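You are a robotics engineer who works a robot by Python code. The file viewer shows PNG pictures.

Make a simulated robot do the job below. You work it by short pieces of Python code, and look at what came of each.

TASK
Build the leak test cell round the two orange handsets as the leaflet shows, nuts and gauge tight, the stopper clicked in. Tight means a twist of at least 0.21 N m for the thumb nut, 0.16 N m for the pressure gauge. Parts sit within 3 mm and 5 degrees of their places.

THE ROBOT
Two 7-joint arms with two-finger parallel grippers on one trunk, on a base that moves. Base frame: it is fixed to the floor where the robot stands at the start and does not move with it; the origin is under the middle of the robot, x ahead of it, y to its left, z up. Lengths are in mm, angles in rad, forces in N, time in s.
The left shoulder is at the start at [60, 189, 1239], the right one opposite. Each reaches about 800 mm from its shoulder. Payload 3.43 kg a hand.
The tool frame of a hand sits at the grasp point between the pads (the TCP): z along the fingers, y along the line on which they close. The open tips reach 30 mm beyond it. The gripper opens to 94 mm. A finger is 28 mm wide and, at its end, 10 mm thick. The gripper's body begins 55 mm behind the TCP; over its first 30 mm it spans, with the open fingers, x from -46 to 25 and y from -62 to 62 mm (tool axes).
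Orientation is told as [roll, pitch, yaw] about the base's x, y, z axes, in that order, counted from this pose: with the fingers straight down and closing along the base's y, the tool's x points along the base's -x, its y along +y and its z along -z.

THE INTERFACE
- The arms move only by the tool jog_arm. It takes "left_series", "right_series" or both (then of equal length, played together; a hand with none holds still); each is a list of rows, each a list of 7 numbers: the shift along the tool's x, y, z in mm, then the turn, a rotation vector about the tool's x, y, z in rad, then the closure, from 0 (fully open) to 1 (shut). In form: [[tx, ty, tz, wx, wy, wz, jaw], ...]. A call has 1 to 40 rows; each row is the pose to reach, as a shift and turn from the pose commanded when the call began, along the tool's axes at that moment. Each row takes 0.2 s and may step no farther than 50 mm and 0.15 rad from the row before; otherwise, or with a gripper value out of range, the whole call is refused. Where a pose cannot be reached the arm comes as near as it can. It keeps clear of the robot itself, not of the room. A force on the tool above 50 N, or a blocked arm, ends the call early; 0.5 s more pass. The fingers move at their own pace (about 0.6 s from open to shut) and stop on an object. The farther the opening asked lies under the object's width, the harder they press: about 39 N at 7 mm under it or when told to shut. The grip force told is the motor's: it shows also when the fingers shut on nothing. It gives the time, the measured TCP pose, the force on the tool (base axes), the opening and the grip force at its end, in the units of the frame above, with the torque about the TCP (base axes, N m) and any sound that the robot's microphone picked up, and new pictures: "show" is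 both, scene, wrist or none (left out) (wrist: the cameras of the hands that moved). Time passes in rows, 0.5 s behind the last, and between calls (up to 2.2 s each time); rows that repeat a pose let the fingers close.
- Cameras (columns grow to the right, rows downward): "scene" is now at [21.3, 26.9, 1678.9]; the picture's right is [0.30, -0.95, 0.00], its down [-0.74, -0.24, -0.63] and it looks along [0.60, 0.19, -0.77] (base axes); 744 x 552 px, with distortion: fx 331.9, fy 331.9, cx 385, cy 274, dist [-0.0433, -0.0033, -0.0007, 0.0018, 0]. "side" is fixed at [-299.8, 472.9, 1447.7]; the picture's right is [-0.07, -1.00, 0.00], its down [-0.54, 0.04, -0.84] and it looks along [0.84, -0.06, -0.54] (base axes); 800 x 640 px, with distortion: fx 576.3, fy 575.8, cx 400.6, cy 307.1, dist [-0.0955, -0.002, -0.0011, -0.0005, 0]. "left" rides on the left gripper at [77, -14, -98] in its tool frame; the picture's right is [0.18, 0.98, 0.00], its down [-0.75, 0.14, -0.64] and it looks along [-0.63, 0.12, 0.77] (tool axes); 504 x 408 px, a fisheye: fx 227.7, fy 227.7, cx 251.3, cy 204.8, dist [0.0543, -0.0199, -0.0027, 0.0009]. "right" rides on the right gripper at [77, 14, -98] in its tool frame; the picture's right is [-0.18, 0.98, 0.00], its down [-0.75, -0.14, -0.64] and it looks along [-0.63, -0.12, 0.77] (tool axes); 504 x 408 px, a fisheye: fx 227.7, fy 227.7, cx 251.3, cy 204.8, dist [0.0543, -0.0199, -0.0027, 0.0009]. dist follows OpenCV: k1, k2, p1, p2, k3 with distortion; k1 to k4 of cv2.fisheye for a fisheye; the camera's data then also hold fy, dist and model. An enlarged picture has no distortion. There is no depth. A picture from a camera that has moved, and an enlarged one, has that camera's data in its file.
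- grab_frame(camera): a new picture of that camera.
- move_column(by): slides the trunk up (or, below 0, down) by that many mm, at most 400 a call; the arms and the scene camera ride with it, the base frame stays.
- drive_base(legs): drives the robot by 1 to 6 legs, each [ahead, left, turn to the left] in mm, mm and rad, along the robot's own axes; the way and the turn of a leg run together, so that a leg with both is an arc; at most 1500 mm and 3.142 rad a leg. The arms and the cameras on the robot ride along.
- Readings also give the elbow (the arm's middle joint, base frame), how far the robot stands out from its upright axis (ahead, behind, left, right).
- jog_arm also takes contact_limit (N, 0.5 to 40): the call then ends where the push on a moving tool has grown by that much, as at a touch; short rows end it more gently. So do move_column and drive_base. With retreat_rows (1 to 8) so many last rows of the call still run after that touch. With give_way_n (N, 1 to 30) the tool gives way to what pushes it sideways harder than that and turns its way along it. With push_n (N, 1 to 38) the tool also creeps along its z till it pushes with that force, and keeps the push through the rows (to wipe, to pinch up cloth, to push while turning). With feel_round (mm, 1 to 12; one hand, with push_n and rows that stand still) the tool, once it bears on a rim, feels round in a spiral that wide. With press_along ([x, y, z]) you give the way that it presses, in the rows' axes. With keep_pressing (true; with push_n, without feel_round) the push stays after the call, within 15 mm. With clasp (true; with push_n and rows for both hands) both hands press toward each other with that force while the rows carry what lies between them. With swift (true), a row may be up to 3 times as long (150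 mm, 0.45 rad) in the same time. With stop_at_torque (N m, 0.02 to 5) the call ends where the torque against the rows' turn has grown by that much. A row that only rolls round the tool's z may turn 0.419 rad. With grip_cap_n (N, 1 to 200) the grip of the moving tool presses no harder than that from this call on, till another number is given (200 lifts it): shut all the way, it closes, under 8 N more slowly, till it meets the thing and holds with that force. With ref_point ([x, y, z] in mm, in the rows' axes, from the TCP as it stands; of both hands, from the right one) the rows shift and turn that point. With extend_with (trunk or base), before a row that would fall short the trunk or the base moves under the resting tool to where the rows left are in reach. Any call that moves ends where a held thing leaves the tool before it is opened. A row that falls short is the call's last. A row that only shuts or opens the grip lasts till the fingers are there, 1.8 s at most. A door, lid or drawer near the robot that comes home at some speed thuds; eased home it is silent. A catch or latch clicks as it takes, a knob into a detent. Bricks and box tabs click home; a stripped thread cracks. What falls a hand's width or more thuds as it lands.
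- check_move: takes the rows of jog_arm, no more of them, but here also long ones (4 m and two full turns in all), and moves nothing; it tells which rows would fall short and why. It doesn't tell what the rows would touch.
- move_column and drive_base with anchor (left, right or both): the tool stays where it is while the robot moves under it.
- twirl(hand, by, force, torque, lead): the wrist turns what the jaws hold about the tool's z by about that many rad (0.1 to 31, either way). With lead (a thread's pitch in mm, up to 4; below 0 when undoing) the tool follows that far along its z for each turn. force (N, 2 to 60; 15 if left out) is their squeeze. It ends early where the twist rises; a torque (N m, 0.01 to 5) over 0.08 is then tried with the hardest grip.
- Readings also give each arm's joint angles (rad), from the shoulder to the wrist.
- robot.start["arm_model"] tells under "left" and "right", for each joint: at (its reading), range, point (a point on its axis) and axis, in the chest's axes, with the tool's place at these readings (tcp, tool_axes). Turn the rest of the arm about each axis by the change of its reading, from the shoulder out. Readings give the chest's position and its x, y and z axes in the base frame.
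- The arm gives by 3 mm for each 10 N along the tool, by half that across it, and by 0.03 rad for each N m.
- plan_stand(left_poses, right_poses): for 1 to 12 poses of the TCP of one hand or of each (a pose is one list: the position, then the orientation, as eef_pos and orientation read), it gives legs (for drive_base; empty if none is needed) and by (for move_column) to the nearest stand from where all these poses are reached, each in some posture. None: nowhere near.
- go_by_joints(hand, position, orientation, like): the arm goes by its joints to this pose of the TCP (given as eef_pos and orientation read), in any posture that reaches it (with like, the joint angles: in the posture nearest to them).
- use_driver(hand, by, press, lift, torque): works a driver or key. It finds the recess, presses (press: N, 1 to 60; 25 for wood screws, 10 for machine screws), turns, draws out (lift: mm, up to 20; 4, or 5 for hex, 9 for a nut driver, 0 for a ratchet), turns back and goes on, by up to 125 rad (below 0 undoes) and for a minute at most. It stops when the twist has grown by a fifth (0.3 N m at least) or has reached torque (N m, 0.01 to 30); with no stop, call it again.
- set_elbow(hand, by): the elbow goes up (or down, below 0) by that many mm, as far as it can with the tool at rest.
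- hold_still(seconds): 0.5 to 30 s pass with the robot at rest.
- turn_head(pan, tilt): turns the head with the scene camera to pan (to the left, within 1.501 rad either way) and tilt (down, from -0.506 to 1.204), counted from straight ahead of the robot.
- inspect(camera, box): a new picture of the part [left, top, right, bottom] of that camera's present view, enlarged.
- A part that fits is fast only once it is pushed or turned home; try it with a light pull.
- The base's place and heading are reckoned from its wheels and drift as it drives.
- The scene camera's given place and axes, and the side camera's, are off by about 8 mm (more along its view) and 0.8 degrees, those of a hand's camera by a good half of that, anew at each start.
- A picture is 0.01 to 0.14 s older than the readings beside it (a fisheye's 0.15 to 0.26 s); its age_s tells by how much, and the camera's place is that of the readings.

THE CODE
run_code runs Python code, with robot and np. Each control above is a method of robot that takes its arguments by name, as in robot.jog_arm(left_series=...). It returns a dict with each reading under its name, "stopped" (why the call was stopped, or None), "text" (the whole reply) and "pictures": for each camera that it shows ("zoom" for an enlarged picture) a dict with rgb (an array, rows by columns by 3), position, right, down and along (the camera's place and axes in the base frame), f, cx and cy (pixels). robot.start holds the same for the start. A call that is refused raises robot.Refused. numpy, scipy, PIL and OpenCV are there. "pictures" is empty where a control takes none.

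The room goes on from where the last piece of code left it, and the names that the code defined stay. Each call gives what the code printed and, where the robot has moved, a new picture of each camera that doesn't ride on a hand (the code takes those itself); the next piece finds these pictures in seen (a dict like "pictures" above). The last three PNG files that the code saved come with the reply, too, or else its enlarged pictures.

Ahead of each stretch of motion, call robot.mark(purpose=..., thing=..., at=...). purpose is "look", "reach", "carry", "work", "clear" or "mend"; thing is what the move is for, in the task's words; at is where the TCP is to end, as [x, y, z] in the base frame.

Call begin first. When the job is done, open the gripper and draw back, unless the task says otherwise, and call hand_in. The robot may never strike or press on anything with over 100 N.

Request:
begin()

```text
The code runs in /workdir/runs/start0.
clock: 0.0
left_eef_pos: [239.6, 500.0, 1052.6]
left_orientation: [-0.001, 0.001, 0.001]
left_wrist_force: [-0.1, 0.6, -0.2]
left_ft_torque: [0.01, -0.03, -0.01]
left_grip_width: 94.0
left_grasp_force: 0.0
left_joint angles: [1.051, 0.339, 0.461, 1.813, 0.0, 0.529, -1.051]
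left_elbow: [154.4, 355.1, 1476.7]
right_eef_pos: [445.6, -170.7, 997.9]
right_orientation: [-0.001, 0.002, -0.001]
right_wrist_force: [-0.3, 0.0, 0.7]
right_ft_torque: [-0.02, 0.01, -0.01]
right_grip_width: 94.0
right_grasp_force: 0.0
right_joint angles: [-0.045, 0.606, 0.34, 1.759, 0.0, 0.435, 0.045]
right_elbow: [301.4, -178.5, 1432.1]
trunk travel left (down, up): [-811.0, 179.0]
robot x, y, heading: [-0.7, -0.1, -0.002]
stands out: [492.0, 230.0, 562.0, 256.0]
chest position: [0.5, 0.8, 1239.4]
chest axes: [[1.0, 0.0, -0.0013], [0.0, 1.0, -0.001], [0.0013, 0.001, 1.0]]
head pan, tilt: [0.309, 0.883]
at 0 s; pictures: scene, side
```

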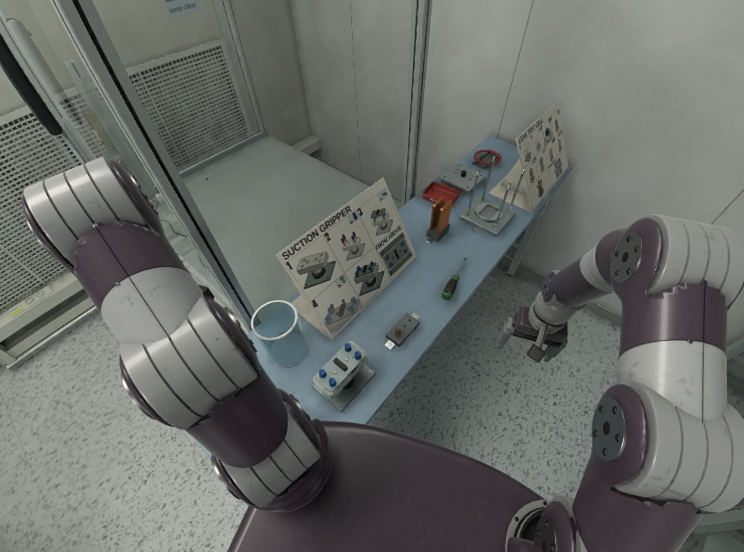

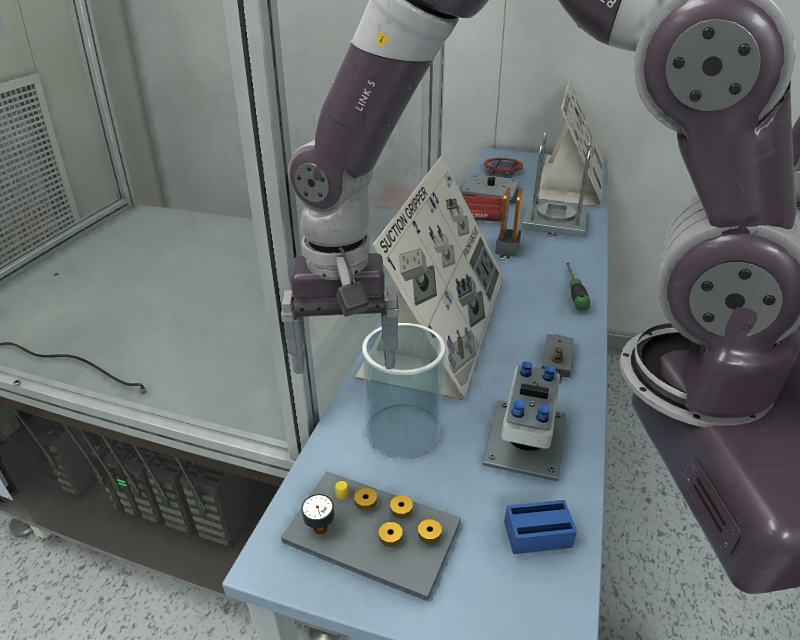

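```python
from PIL import Image
import json
print(robot.start.keys())
for k,v in robot.start.items():
    if k not in('pictures',): print(k, v)
for c,p in robot.start['pictures'].items():
    print(c,{k:(v if k!='rgb' else v.shape) for k,v in p.items()})
r=robot.inspect(camera='scene',box=[490,90,600,220])
r=robot.inspect(camera='side',box=[440,70,640,270])
r=robot.inspect(camera='side',box=[260,440,480,610])
```

```text
dict_keys(['stopped', 'text', 'clock', 'left_eef_pos', 'left_orientation', 'left_wrist_force', 'left_ft_torque', 'left_grip_width', 'left_grasp_force', 'left_joint angles', 'left_elbow', 'right_eef_pos', 'right_orientation', 'right_wrist_force', 'right_ft_torque', 'right_grip_width', 'right_grasp_force', 'right_joint angles', 'right_elbow', 'trunk travel left (down, up)', 'robot x, y, heading', 'stands out', 'chest position', 'chest axes', 'head pan, tilt', 'pictures', 'arm_model'])
stopped None
text clock: 0.0
left_eef_pos: [239.6, 500.0, 1052.6]
left_orientation: [-0.001, 0.001, 0.001]
left_wrist_force: [-0.1, 0.6, -0.2]
left_ft_torque: [0.01, -0.03, -0.01]
left_grip_width: 94.0
left_grasp_force: 0.0
left_joint angles: [1.051, 0.339, 0.461, 1.813, 0.0, 0.529, -1.051]
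left_elbow: [154.4, 355.1, 1476.7]
right_eef_pos: [445.6, -170.7, 997.9]
right_orientation: [-0.001, 0.002, -0.001]
right_wrist_force: [-0.3, 0.0, 0.7]
right_ft_torque: [-0.02, 0.01, -0.01]
right_grip_width: 94.0
right_grasp_force: 0.0
right_joint angles: [-0.045, 0.606, 0.34, 1.759, 0.0, 0.435, 0.045]
right_elbow: [301.4, -178.5, 1432.1]
trunk travel left (down, up): [-811.0, 179.0]
robot x, y, heading: [-0.7, -0.1, -0.002]
stands out: [492.0, 230.0, 562.0, 256.0]
chest position: [0.5, 0.8, 1239.4]
chest axes: [[1.0, 0.0, -0.0013], [0.0, 1.0, -0.001], [0.0013, 0.001, 1.0]]
head pan, tilt: [0.309, 0.883]
clock 0.0
left_eef_pos [239.6, 500.0, 1052.6]
left_orientation [-0.001, 0.001, 0.001]
left_wrist_force [-0.1, 0.6, -0.2]
left_ft_torque [0.01, -0.03, -0.01]
left_grip_width 94.0
left_grasp_force 0.0
left_joint angles [1.051, 0.339, 0.461, 1.813, 0.0, 0.529, -1.051]
left_elbow [154.4, 355.1, 1476.7]
right_eef_pos [445.6, -170.7, 997.9]
right_orientation [-0.001, 0.002, -0.001]
right_wrist_force [-0.3, 0.0, 0.7]
right_ft_torque [-0.02, 0.01, -0.01]
right_grip_width 94.0
right_grasp_force 0.0
right_joint angles [-0.045, 0.606, 0.34, 1.759, 0.0, 0.435, 0.045]
right_elbow [301.4, -178.5, 1432.1]
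trunk travel left (down, up) [-811.0, 179.0]
robot x, y, heading [-0.7, -0.1, -0.002]
stands out [492.0, 230.0, 562.0, 256.0]
chest position [0.5, 0.8, 1239.4]
chest axes [[1.0, 0.0, -0.0013], [0.0, 1.0, -0.001], [0.0013, 0.001, 1.0]]
head pan, tilt [0.309, 0.883]
arm_model {'left': {'at': [1.05086, 0.33859, 0.46077, 1.81357, 0.00035, 0.52866, -1.05121], 'range': [[-2.25147, 2.25147], [-0.31416, 2.70526], [-0.45379, 1.65806], [0.03491, 2.56563], [-2.86234, 2.86234], [-2.00713, 0.95993], [-3.00197, 3.00197]], 'point': [[58.5, 187.7, -99.3], [58.4, 187.6, 0.7], [84.4, 233.2, 150.5], [152.9, 352.9, 236.5], [189.5, 416.8, 179.4], [235.8, 497.5, 20.7], [235.9, 497.6, -49.3]], 'axis': [[-0.0013, -0.001, 1.0], [-0.8678, 0.4968, -0.0006], [-0.8678, 0.4968, -0.0006], [-0.8678, 0.4968, -0.0006], [-0.2518, -0.4387, 0.8626], [-0.868, 0.4966, -0.0008], [-0.0015, -0.001, 1.0]], 'slides': [False, False, False, False, False, False, False], 'tcp': [236.1, 497.7, -184.3], 'tool_axes': [[-1.0, 0.0, -0.0015], [0.0, 1.0, 0.001], [0.0015, 0.001, -1.0]]}, 'right': {'at': [-0.04555, 0.60598, 0.33999, 1.76016, -0.00017, 0.43511, 0.04555], 'range': [[-2.25147, 2.25147], [-0.31416, 2.70526], [-0.45379, 1.65806], [0.03491, 2.56563], [-2.86234, 2.86234], [-2.00713, 0.95993], [-3.00197, 3.00197]], 'point': [[58.5, -189.9, -99.7], [58.4, -190.0, 0.3], [148.6, -186.0, 130.9], [297.4, -179.3, 195.8], [365.4, -176.1, 132.1], [443.1, -172.5, -34.6], [443.2, -172.4, -104.6]], 'axis': [[0.0013, 0.001, -1.0], [-0.0456, 0.999, 0.0009], [-0.0456, 0.999, 0.0009], [-0.0456, 0.999, 0.0009], [0.4226, 0.0201, -0.9061], [-0.0457, 0.999, 0.0008], [0.0016, 0.0009, -1.0]], 'slides': [False, False, False, False, False, False, False], 'tcp': [443.4, -172.3, -239.6], 'tool_axes': [[-1.0, -0.0001, -0.0016], [-0.0001, 1.0,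 0.0009], [0.0016, 0.0009, -1.0]]}}
scene {'position': array([  21.3,   26.9, 1678.9]), 'right': array([ 3.048e-01, -9.524e-01,  5.000e-04]), 'down': array([-0.7366, -0.2361, -0.6338]), 'along': array([ 0.6037,  0.1927, -0.7735]), 'f': 331.9, 'cx': 385.0, 'cy': 274.0, 'fy': 331.9, 'dist': array([-0.0433, -0.0033, -0.0007,  0.0018,  0.    ]), 'model': 'radial', 'age_s': 0.04, 'rgb': (552, 744, 3)}
right {'position': array([ 368.7, -155.6, 1096.4]), 'right': array([ 1.833e-01,  9.830e-01, -9.000e-04]), 'down': array([ 0.7541, -0.14  ,  0.6416]), 'along': array([ 0.6306, -0.1183, -0.7671]), 'f': 227.7, 'cx': 251.3, 'cy': 204.8, 'fy': 227.7, 'dist': array([ 0.0543, -0.0199, -0.0027,  0.0009]), 'model': 'fisheye', 'age_s': 0.219, 'rgb': (408, 504, 3)}
left {'position': array([ 162.4,  485.8, 1150.3]), 'right': array([-1.832e-01,  9.831e-01, -6.000e-04]), 'down': array([0.754 , 0.1409, 0.6416]), 'along': array([ 0.6308,  0.1171, -0.7671]), 'f': 227.7, 'cx': 251.3, 'cy': 204.8, 'fy': 227.7, 'dist': array([ 0.0543, -0.0199, -0.0027,  0.0009]), 'model': 'fisheye', 'age_s': 0.227, 'rgb': (408, 504, 3)}
side {'position': array([-299.8,  472.9, 1447.7]), 'right': array([-0.0745, -0.9972,  0.    ]), 'down': array([-0.5379,  0.0402, -0.8421]), 'along': array([ 0.8397, -0.0627, -0.5394]), 'f': 576.3, 'cx': 400.6, 'cy': 307.1, 'fy': 575.8, 'dist': array([-0.0955, -0.002 , -0.0011, -0.0005,  0.    ]), 'model': 'radial', 'age_s': 0.069, 'rgb': (640, 800, 3)}
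at 0 s; pictures: 002_zoom.png, 003_zoom.png, 004_zoom.png
```

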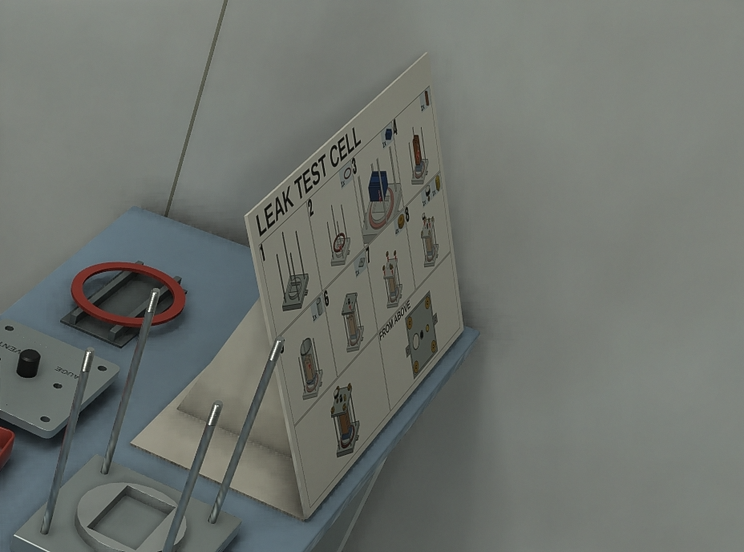

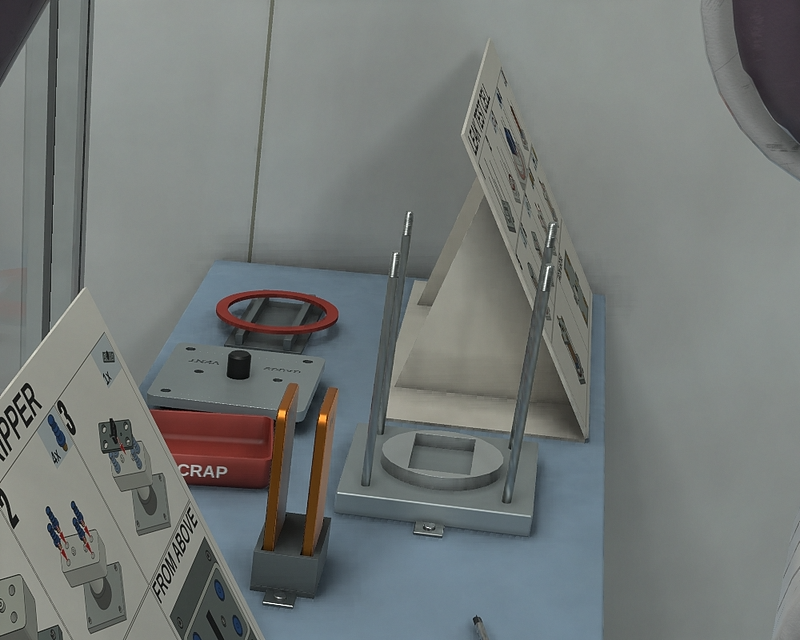

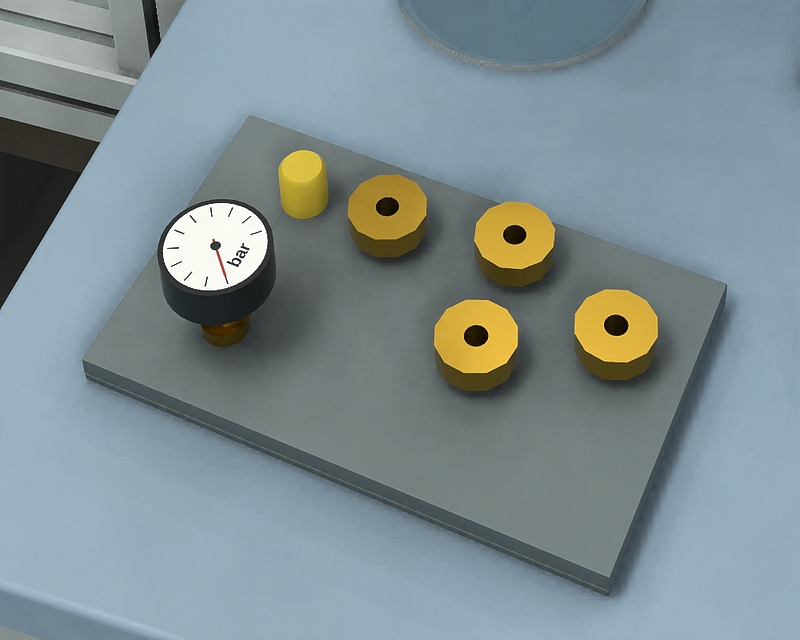

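```python
import cv2
from scipy.spatial.transform import Rotation as Rot
np.set_printoptions(precision=3,suppress=True,linewidth=160)
def ray(p,u,v):
    f=p['f'];fy=p.get('fy',f)
    K=np.array([[f,0,p['cx']],[0,fy,p['cy']],[0,0,1.]])
    pt=np.array([[[u,v]]],float)
    m=p.get('model')
    if m=='fisheye': x,y=cv2.fisheye.undistortPoints(pt,K,np.array(p['dist'],float)).ravel()
    elif p.get('dist') is not None and m is not None: x,y=cv2.undistortPointsIter(pt,K,np.array(p['dist'],float),None,None,(3,50,1e-9)).ravel()
    else: x,y=(u-p['cx'])/f,(v-p['cy'])/fy
    d=np.array(p['right'])*x+np.array(p['down'])*y+np.array(p['along'])
    return np.array(p['position'],float),d/np.linalg.norm(d)
def proj(p,P):
    P=np.atleast_2d(np.array(P,float))-np.array(p['position'])
    c=np.stack([P@np.array(p['right']),P@np.array(p['down']),P@np.array(p['along'])],1)
    f=p['f'];fy=p.get('fy',f)
    K=np.array([[f,0,p['cx']],[0,fy,p['cy']],[0,0,1.]])
    m=p.get('model')
    if m=='fisheye': o=cv2.fisheye.projectPoints(c[None],np.zeros(3),np.zeros(3),K,np.array(p['dist'],float))[0]
    elif p.get('dist') is not None and m is not None: o=cv2.projectPoints(c,np.zeros(3),np.zeros(3),K,np.array(p['dist'],float))[0]
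    else: o=np.stack([f*c[:,0]/c[:,2]+p['cx'],fy*c[:,1]/c[:,2]+p['cy']],1)
    return o.reshape(-1,2)
def onz(p,u,v,z):
    o,d=ray(p,u,v); return o+d*(z-o[2])/d[2]
def tri(*obs):
    A=np.zeros((3,3));b=np.zeros(3);rs=[]
    for p,u,v in obs:
        o,d=ray(p,u,v);M=np.eye(3)-np.outer(d,d);A+=M;b+=M@o;rs.append((o,M))
    X=np.linalg.solve(A,b)
    return X,[round(float(np.linalg.norm(M@(X-o))),1) for o,M in rs]
def zoom(cam,box,name=None):
    r=robot.inspect(camera=cam,box=[int(round(b)) for b in box]); p=r['pictures']['zoom']
    if name: Image.fromarray(p['rgb']).save(name+'.png')
    return p
S0=robot.start['pictures']
zs_leaf=zoom('scene',[500,98,600,212],'a')
print({k:(v if k!='rgb' else v.shape) for k,v in zs_leaf.items()})
zs_mid=zoom('scene',[410,145,534,250],'b')
zd_mid=zoom('side',[455,125,605,265],'c')
```

```text
{'position': array([  21.3,   26.9, 1678.9]), 'right': array([ 0.305, -0.952,  0.001]), 'down': array([-0.737, -0.236, -0.634]), 'along': array([ 0.604,  0.193, -0.773]), 'f': 1537.1, 'cx': -408.0, 'cy': 839.9, 'age_s': 0.04, 'rgb': (552, 744, 3)}
at 0 s; pictures: a.png, b.png, c.png
```

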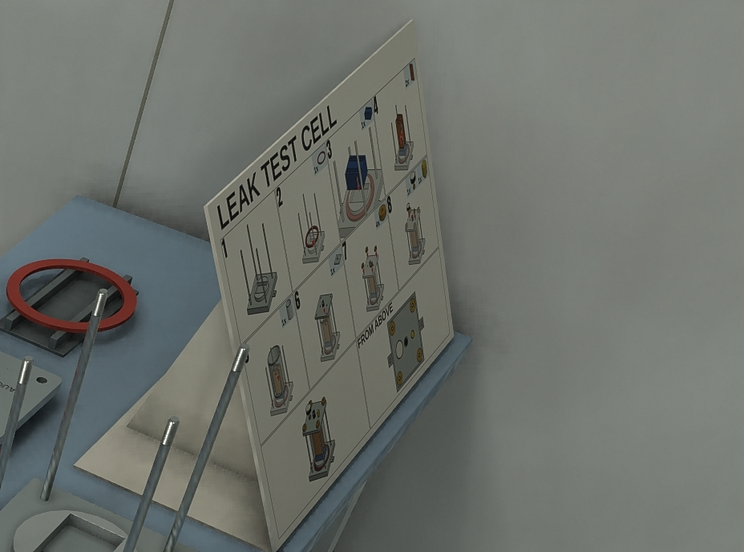

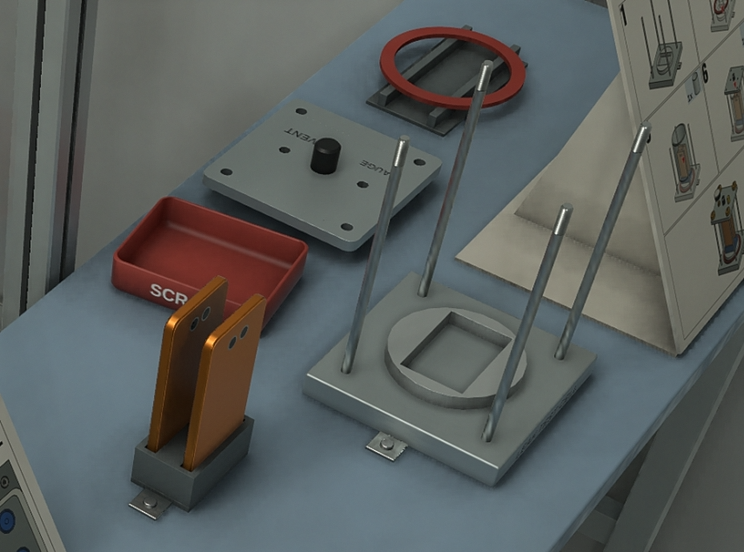

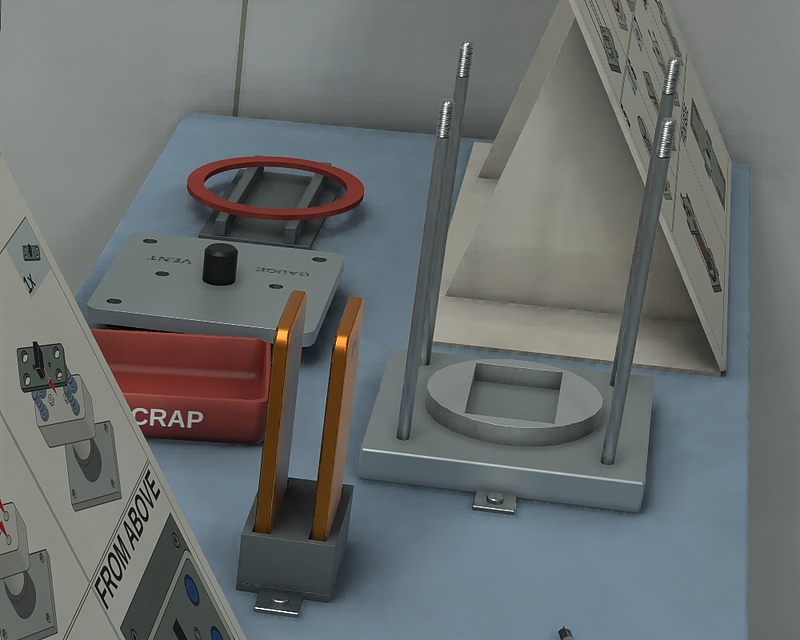

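```python
A=zs_mid;B=zd_mid
pts={'rodFL_top':((403,138),(447,102)),'rodBL_top':((487,62),(467,44)),'rodFR_top':((567,206),(669,120)),'rodBR_top':((646,125),(676,59)),
'rodFL_bot':((346,371),(404,438)),'rodFR_bot':((486,440),(607,463)),'tabscrew':((386,443),(495,498)),'tabscrew2':((150,503),(279,597)),
'lid vent':((284,150),(162,273)),'lid gauge':((362,184),(276,286)),'lid knob':((326,145),(220,249)),'lidh1':((226,172),(114,301)),'lidh2':((301,111),(150,241)),'lidh3':((419,162),(319,259)),
'leafcorner':((680,355),(725,374))}
for k,(a,b) in pts.items(): print(k,*tri((A,*a),(B,*b)))
sc=S0['scene'];sd=S0['side']
pts={'screwdriver end':((446,298),(583,308)),'tip':((465,258),(568,263)),'gl rim c':((274,319),(404,348)),'leaf1 corner':((332,340),(464,399)),'leaf1 top':((384,178),(441,157)),'leaf1 topn':((275,252),(374,243)),'leaf2top':((557,103),(570,81)),'leaf2topn':((515,140),(560,112)),'benchfar R':((571,170),(608,162)),'benchfarL':((490,135),(480,149))}
for k,(a,b) in pts.items(): print(k,*tri((sc,*a),(sd,*b)))
```

```text
rodFL_top [1067.288   23.209 1025.646] [0.4, 0.4]
rodBL_top [1177.462  -20.256 1025.72 ] [0.6, 0.6]
rodFR_top [1022.84   -85.521 1026.525] [0.1, 0.1]
rodBR_top [1129.938 -128.516 1027.541] [0.3, 0.3]
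rodFL_bot [1066.616   22.213  826.424] [0.4, 0.4]
rodFR_bot [1022.604  -85.638  826.356] [0.1, 0.1]
tabscrew [1013.492  -18.395  811.425] [0.7, 0.7]
tabscrew2 [900.625 133.487 811.238] [0.0, 0.0]
lid vent [1328.352  116.784  832.874] [0.3, 0.3]
lid gauge [1298.697   46.066  833.175] [0.0, 0.0]
lid knob [1312.95    82.422  854.317] [0.2, 0.2]
lidh1 [1282.681  157.489  832.011] [0.0, 0.0]
lidh2 [1392.289  113.003  832.217] [0.3, 0.3]
lidh3 [1345.801    5.206  833.077] [0.5, 0.5]
leafcorner [1184.838 -220.827  809.892] [0.1, 0.1]
screwdriver end [660.162  25.766 812.702] [2.4, 2.4]
tip [848.395  -4.105 815.196] [1.6, 1.6]
gl rim c [350.213 422.336 965.31 ] [4.1, 4.1]
leaf1 corner [416.12  315.144 802.569] [2.7, 2.7]
leaf1 top [ 868.932  301.038 1066.421] [0.4, 0.4]
leaf1 topn [ 474.498  458.241 1070.66 ] [5.6, 5.6]
leaf2top [1610.315 -229.408 1074.826] [1.9, 1.9]
leaf2topn [1246.843  -78.135 1064.291] [0.2, 0.2]
benchfar R [1555.596 -386.562  814.547] [2.8, 2.8]
benchfarL [1831.274    8.122  778.397] [2.7, 2.7]
at 0 s; pictures: none, as the robot has not moved
```

```python
def ortho(p,z,x0,x1,y0,y1,s=1.0,grid=100):
    # image: right=+x, up=+y
    xs=np.arange(x0,x1,1/s);ys=np.arange(y1,y0,-1/s)
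    X,Y=np.meshgrid(xs,ys)
    P=np.stack([X.ravel(),Y.ravel(),np.full(X.size,z)],1)
    c=(P-np.array(p['position']))
    dep=c@np.array(p['along']); rr=np.hypot(c@np.array(p['right']),c@np.array(p['down']))/np.maximum(dep,1e-6)
    uv=proj(p,P); uv[(dep<1)|(rr>(1.6 if p.get('model')!='fisheye' else 8))]=-10
    uv=uv.reshape(X.shape+(2,)).astype(np.float32)
    im=cv2.remap(p['rgb'],uv[...,0],uv[...,1],cv2.INTER_CUBIC)
    if grid:
        for x in range(int(np.ceil(x0/grid)*grid),int(x1),grid):
            c=int((x-x0)*s);cv2.line(im,(c,0),(c,im.shape[0]),(255,255,0),1);cv2.putText(im,str(x),(c+2,12),0,0.4,(255,0,0),1)
        for y in range(int(np.ceil(y0/grid)*grid),int(y1),grid):
            r=int((y1-y)*s);cv2.line(im,(0,r),(im.shape[1],r),(255,255,0),1);cv2.putText(im,str(y),(2,r-2),0,0.4,(255,0,0),1)
    return im
Image.fromarray(ortho(sd,806,-200,1900,-600,800,0.6)).save('a.png')
Image.fromarray(ortho(sc,806,-200,1900,-600,800,0.6)).save('b.png')
Image.fromarray(ortho(sc,0,-600,3000,-2000,1500,0.3,grid=200)).save('c.png')
```

```text
at 0 s; pictures: a.png, b.png, c.png
```

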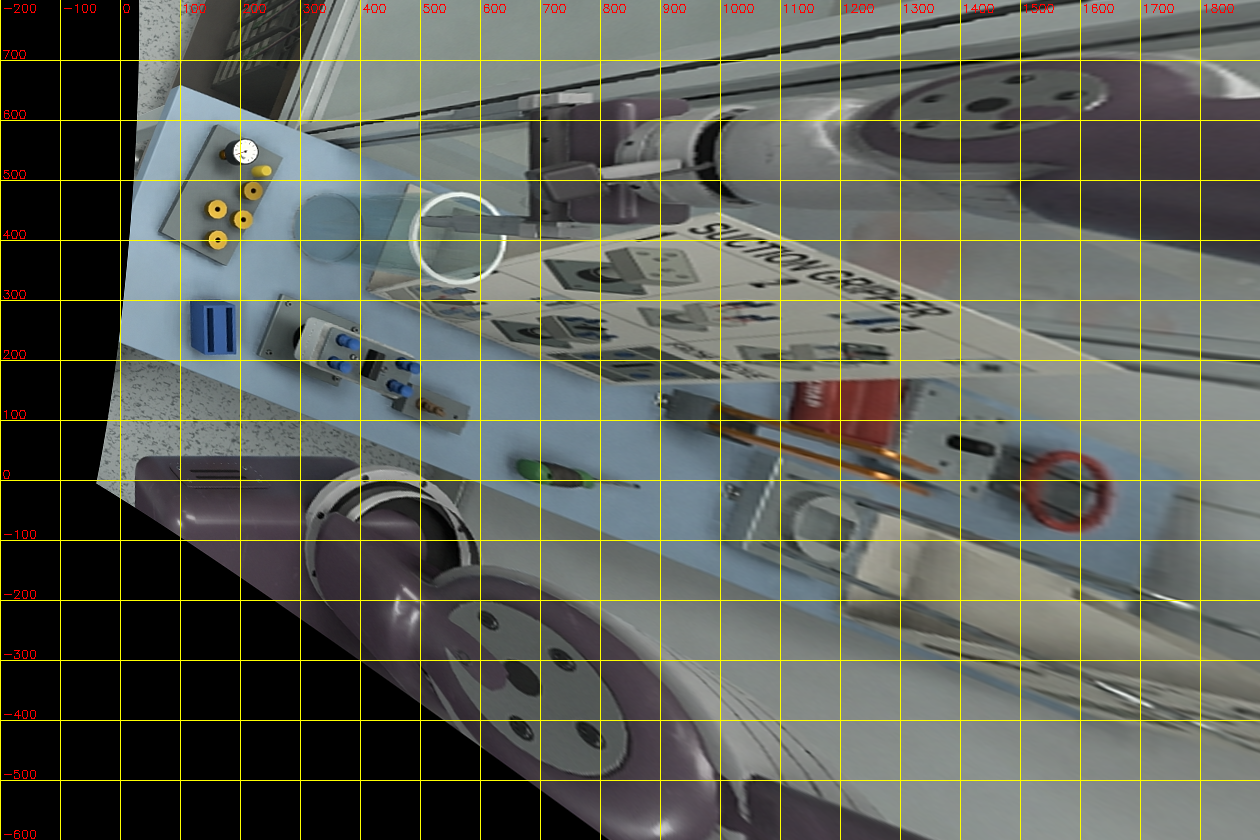

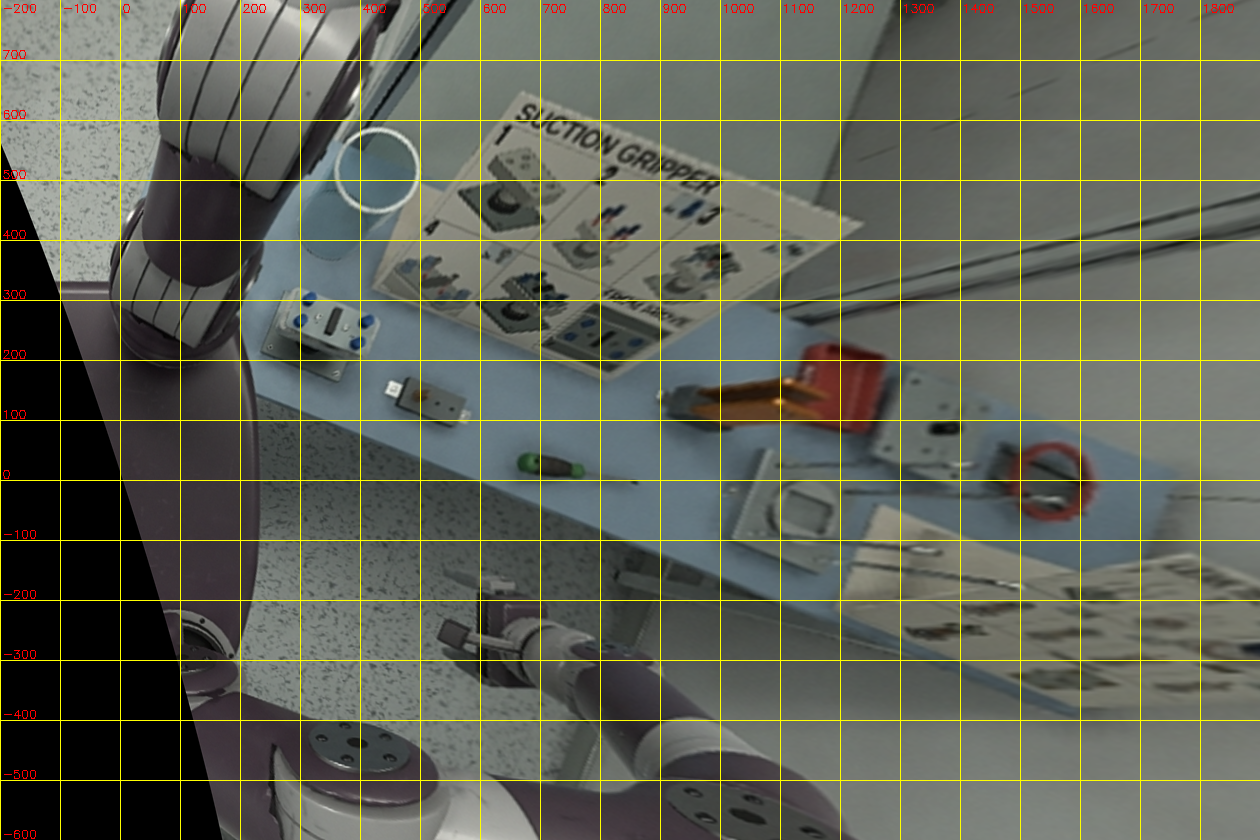

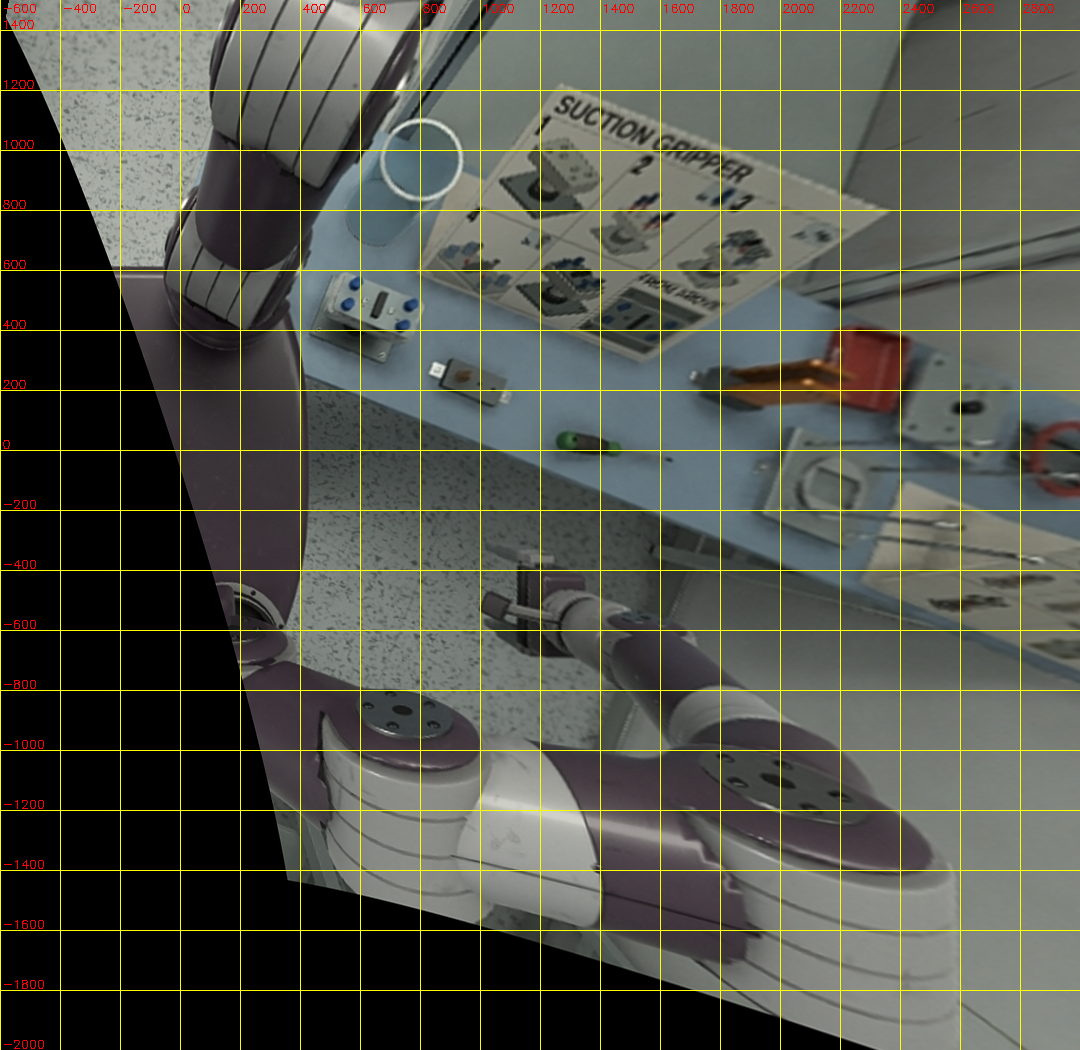

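```python
import time
def rectify(ps,cam0,corners,W=1500,H=1125):
    # corners: px in cam0 (TL,TR,BR,BL); ps share cam0's position
    ds=[ray(cam0,*c)[1] for c in corners]
    n=[np.array([d@cam0['right'],d@cam0['down']])/(d@cam0['along']) for d in ds]
    Hm=cv2.getPerspectiveTransform(np.float32([[0,0],[W,0],[W,H],[0,H]]),np.float32(n))
    acc=np.zeros((H,W,3));wt=np.zeros((H,W,1))
    for p in ps:
        K=np.array([[p['f'],0,p['cx']],[0,p['f'],p['cy']],[0,0,1]])
        M=K@Hm
        im=cv2.warpPerspective(p['rgb'],M,(W,H),flags=cv2.INTER_CUBIC|cv2.WARP_INVERSE_MAP)
        m=np.zeros(p['rgb'].shape[:2],np.float32);m[3:-3,3:-3]=1
        m=cv2.warpPerspective(m,M,(W,H),flags=cv2.INTER_NEAREST|cv2.WARP_INVERSE_MAP)[...,None]
        acc+=im*m;wt+=m
    o=acc/np.maximum(wt,1e-6)
    return np.clip(o*(230/np.percentile(o,90)),0,255).astype(np.uint8)
ps=[zoom('scene',b) for b in ([500,98,590,165],[500,125,590,192],[500,150,590,217],[510,110,590,170],[505,140,585,200])]
print([p['f'] for p in ps])
Image.fromarray(rectify(ps,zs_leaf,[(207,206),(412,19),(456,337),(272,553)])).save('a.png')
```

```text
[2572.7, 2609.7, 2633.4, 2883.6, 2930.1]
at 0 s; pictures: a.png
```

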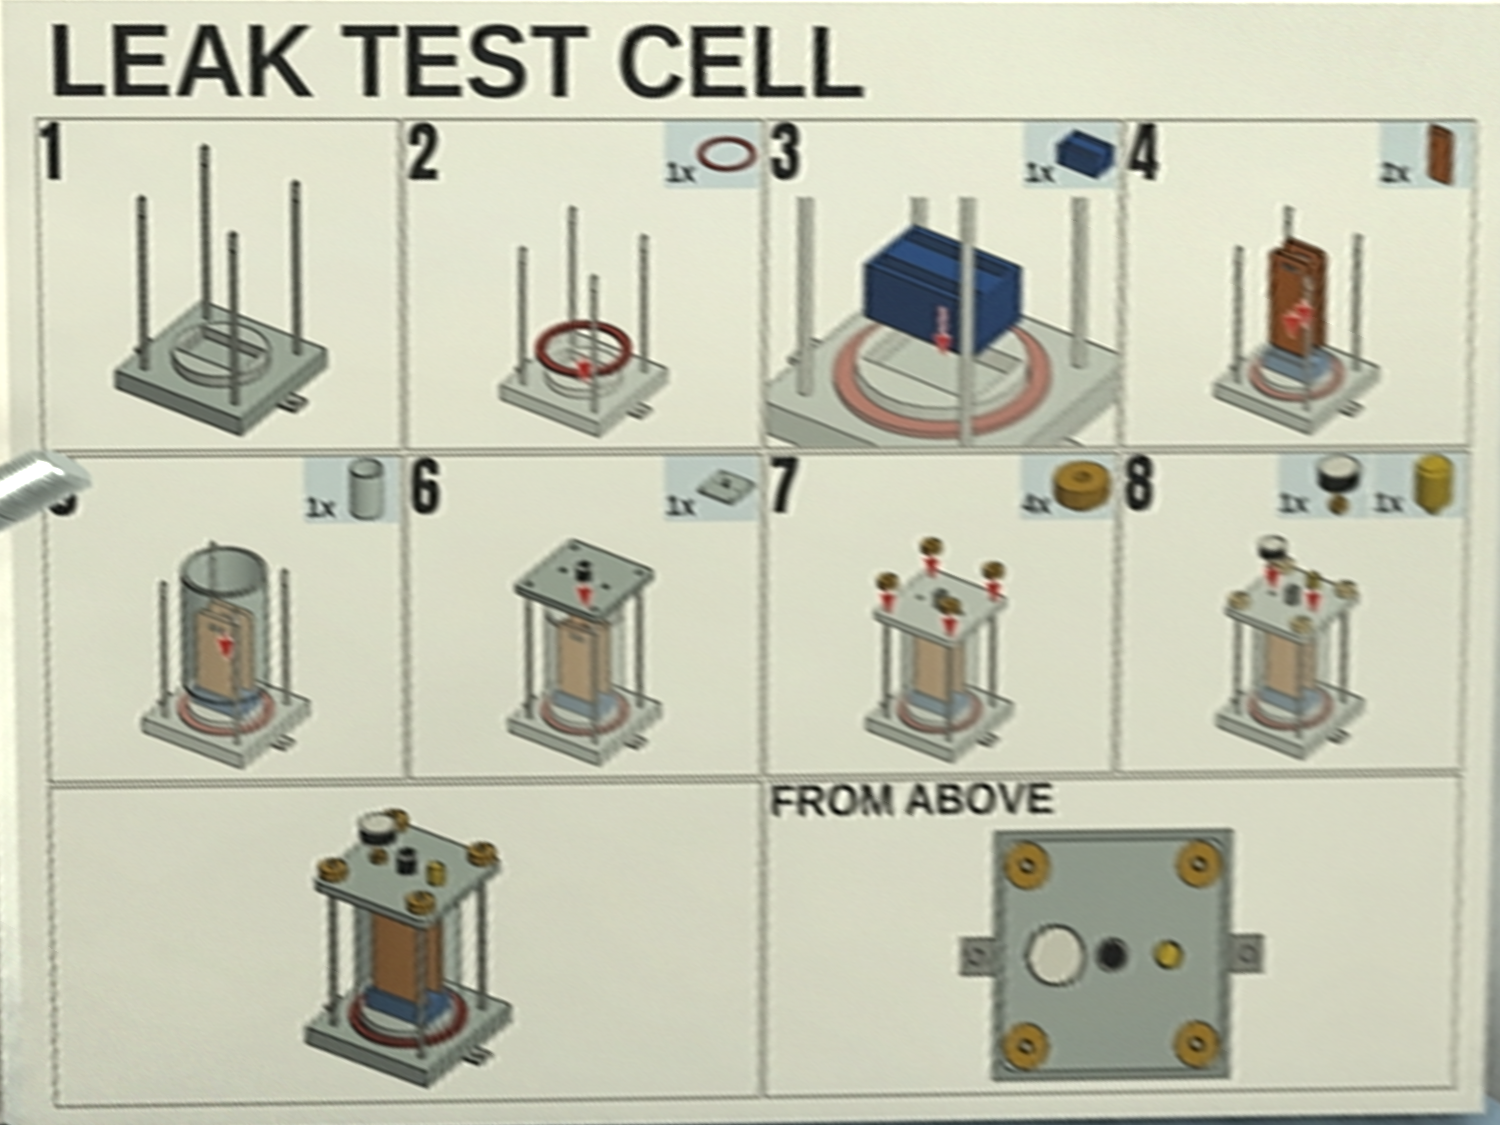

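```python
def big(p,s=2): return cv2.resize(p['rgb'],None,fx=s,fy=s,interpolation=cv2.INTER_CUBIC)
Image.fromarray(np.hstack([big(S0['left'],1.5),big(S0['right'],1.5)])).save('a.png')
zd_nest=zoom('side',[480,480,600,576],'b')
zd_tube=zoom('side',[330,315,480,465],'c')
```

```text
at 0 s; pictures: a.png, b.png, c.png
```

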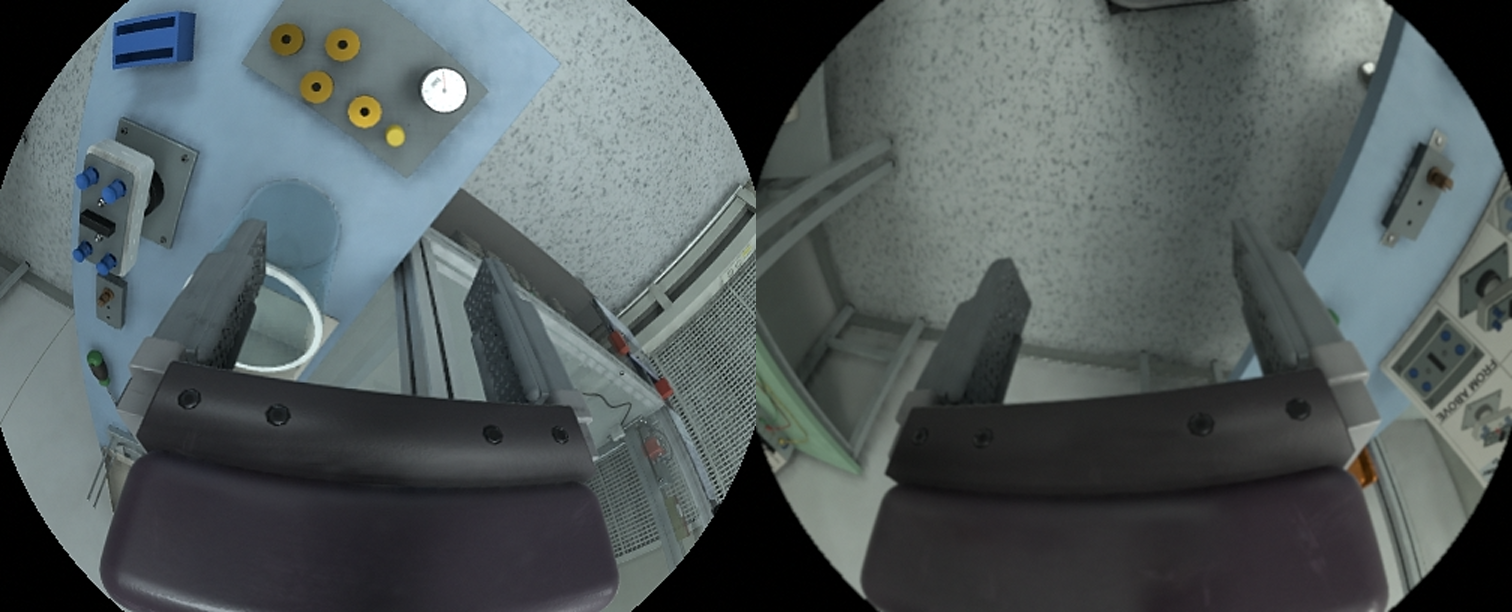

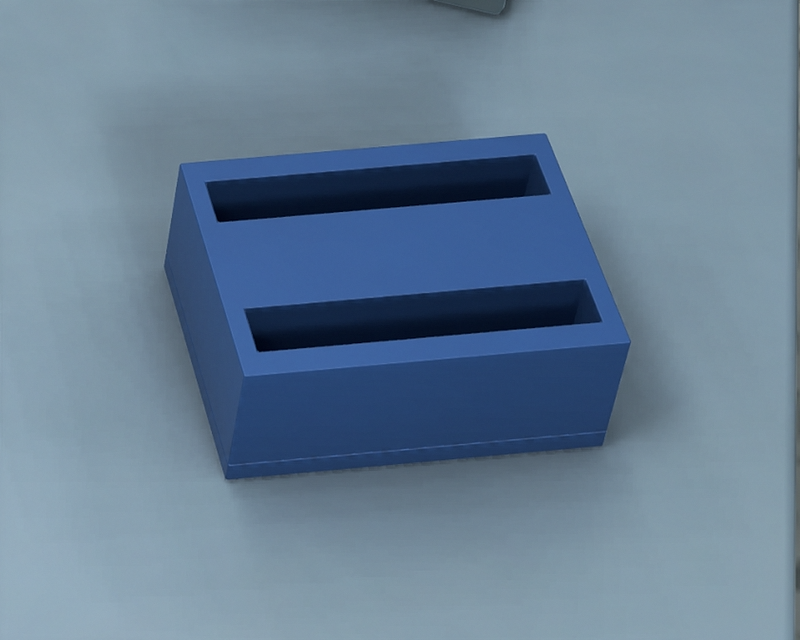

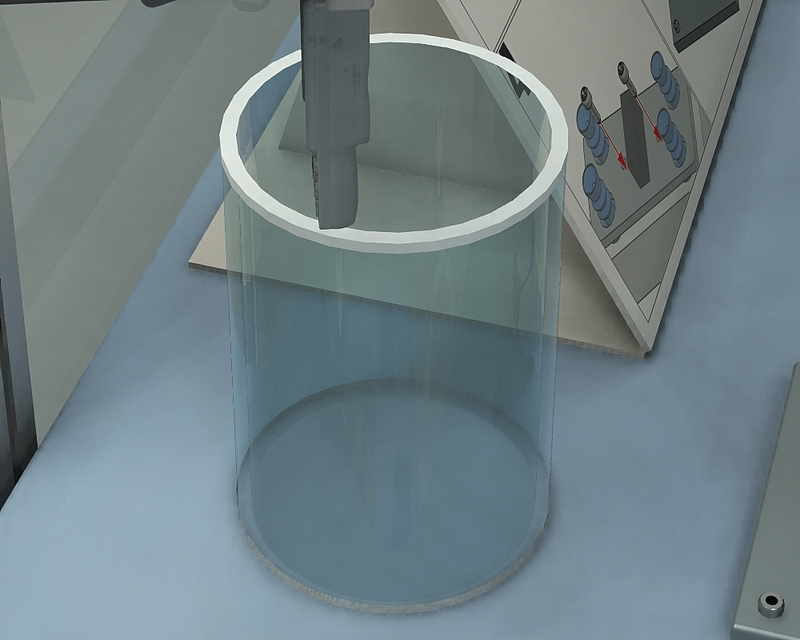

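```python
Image.fromarray(ortho(S0['right'],0,-600,2400,-2000,1000,0.33,grid=200)).save('a.png')
Image.fromarray(ortho(S0['right'],800,-600,2400,-2000,1000,0.33,grid=200)).save('b.png')
Image.fromarray(ortho(S0['left'],806,-100,700,100,800,1.4,grid=100)).save('c.png')
```

```text
at 0 s; pictures: a.png, b.png, c.png
```

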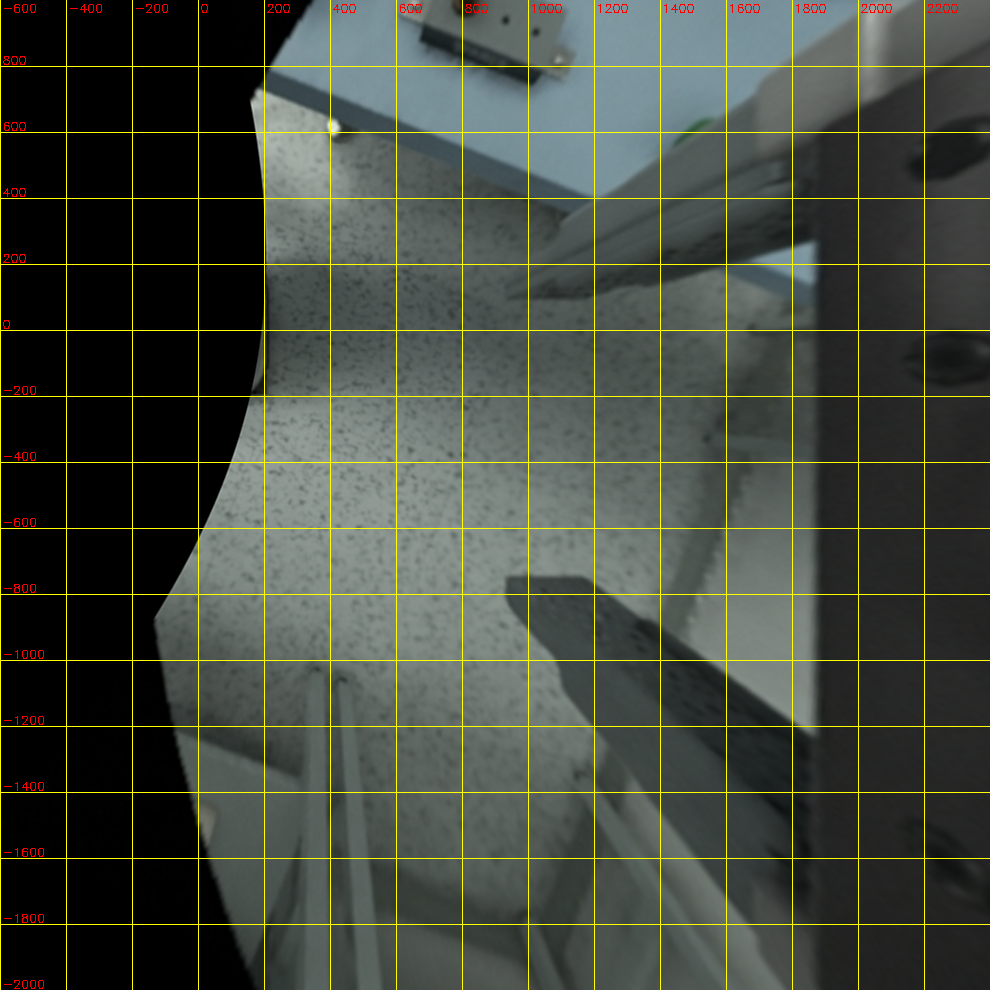

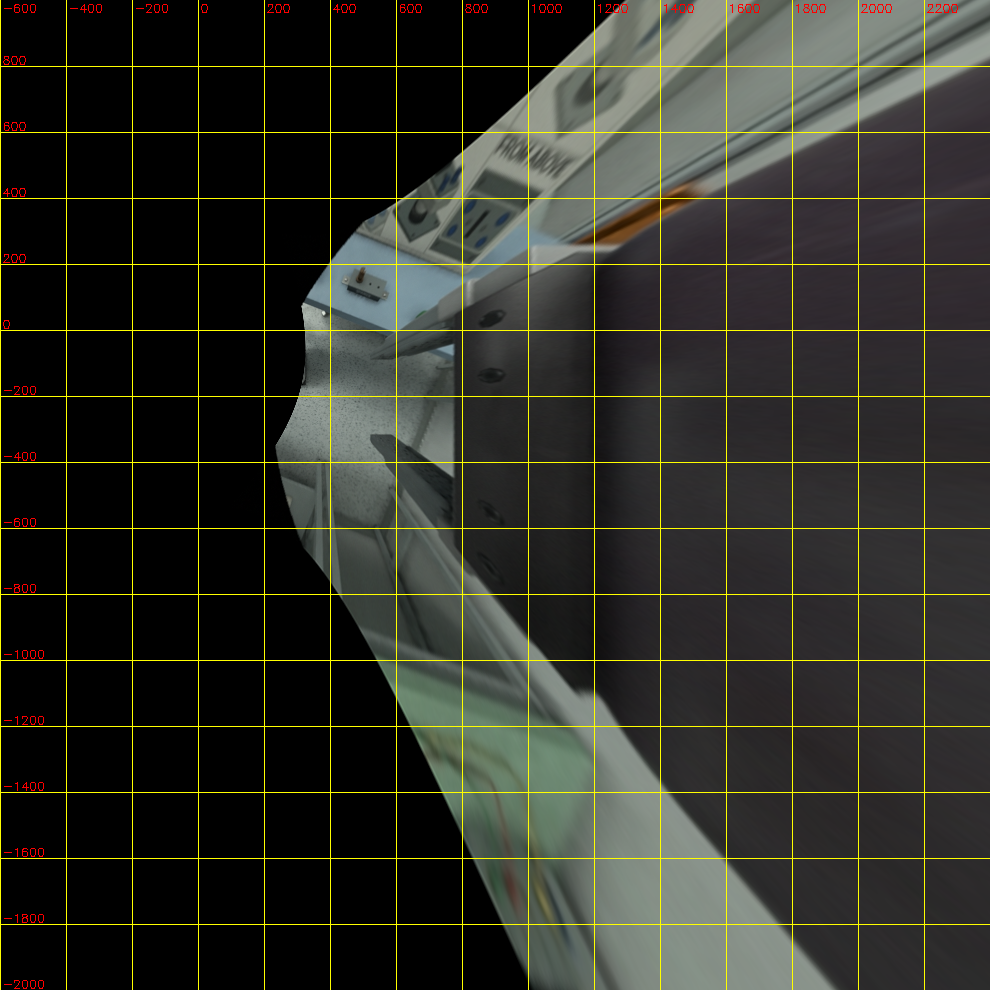

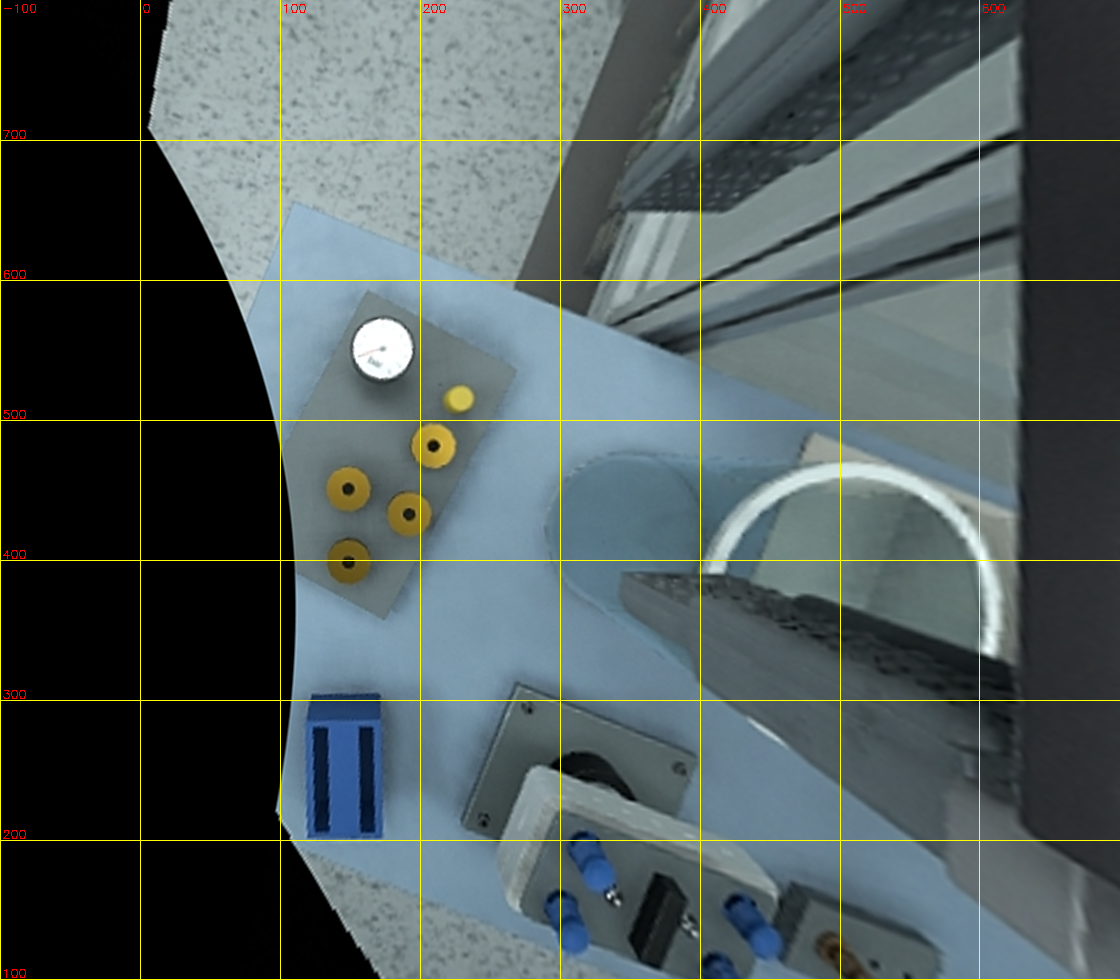

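```python
zd_gas=zoom('side',[455,145,535,209],'a')
zd_base=zoom('side',[516,180,596,244],'b')
zd_hs=zoom('side',[470,180,550,264],'c')
print(zd_gas['f'])
```

```text
5607.8
at 0 s; pictures: a.png, b.png, c.png
```

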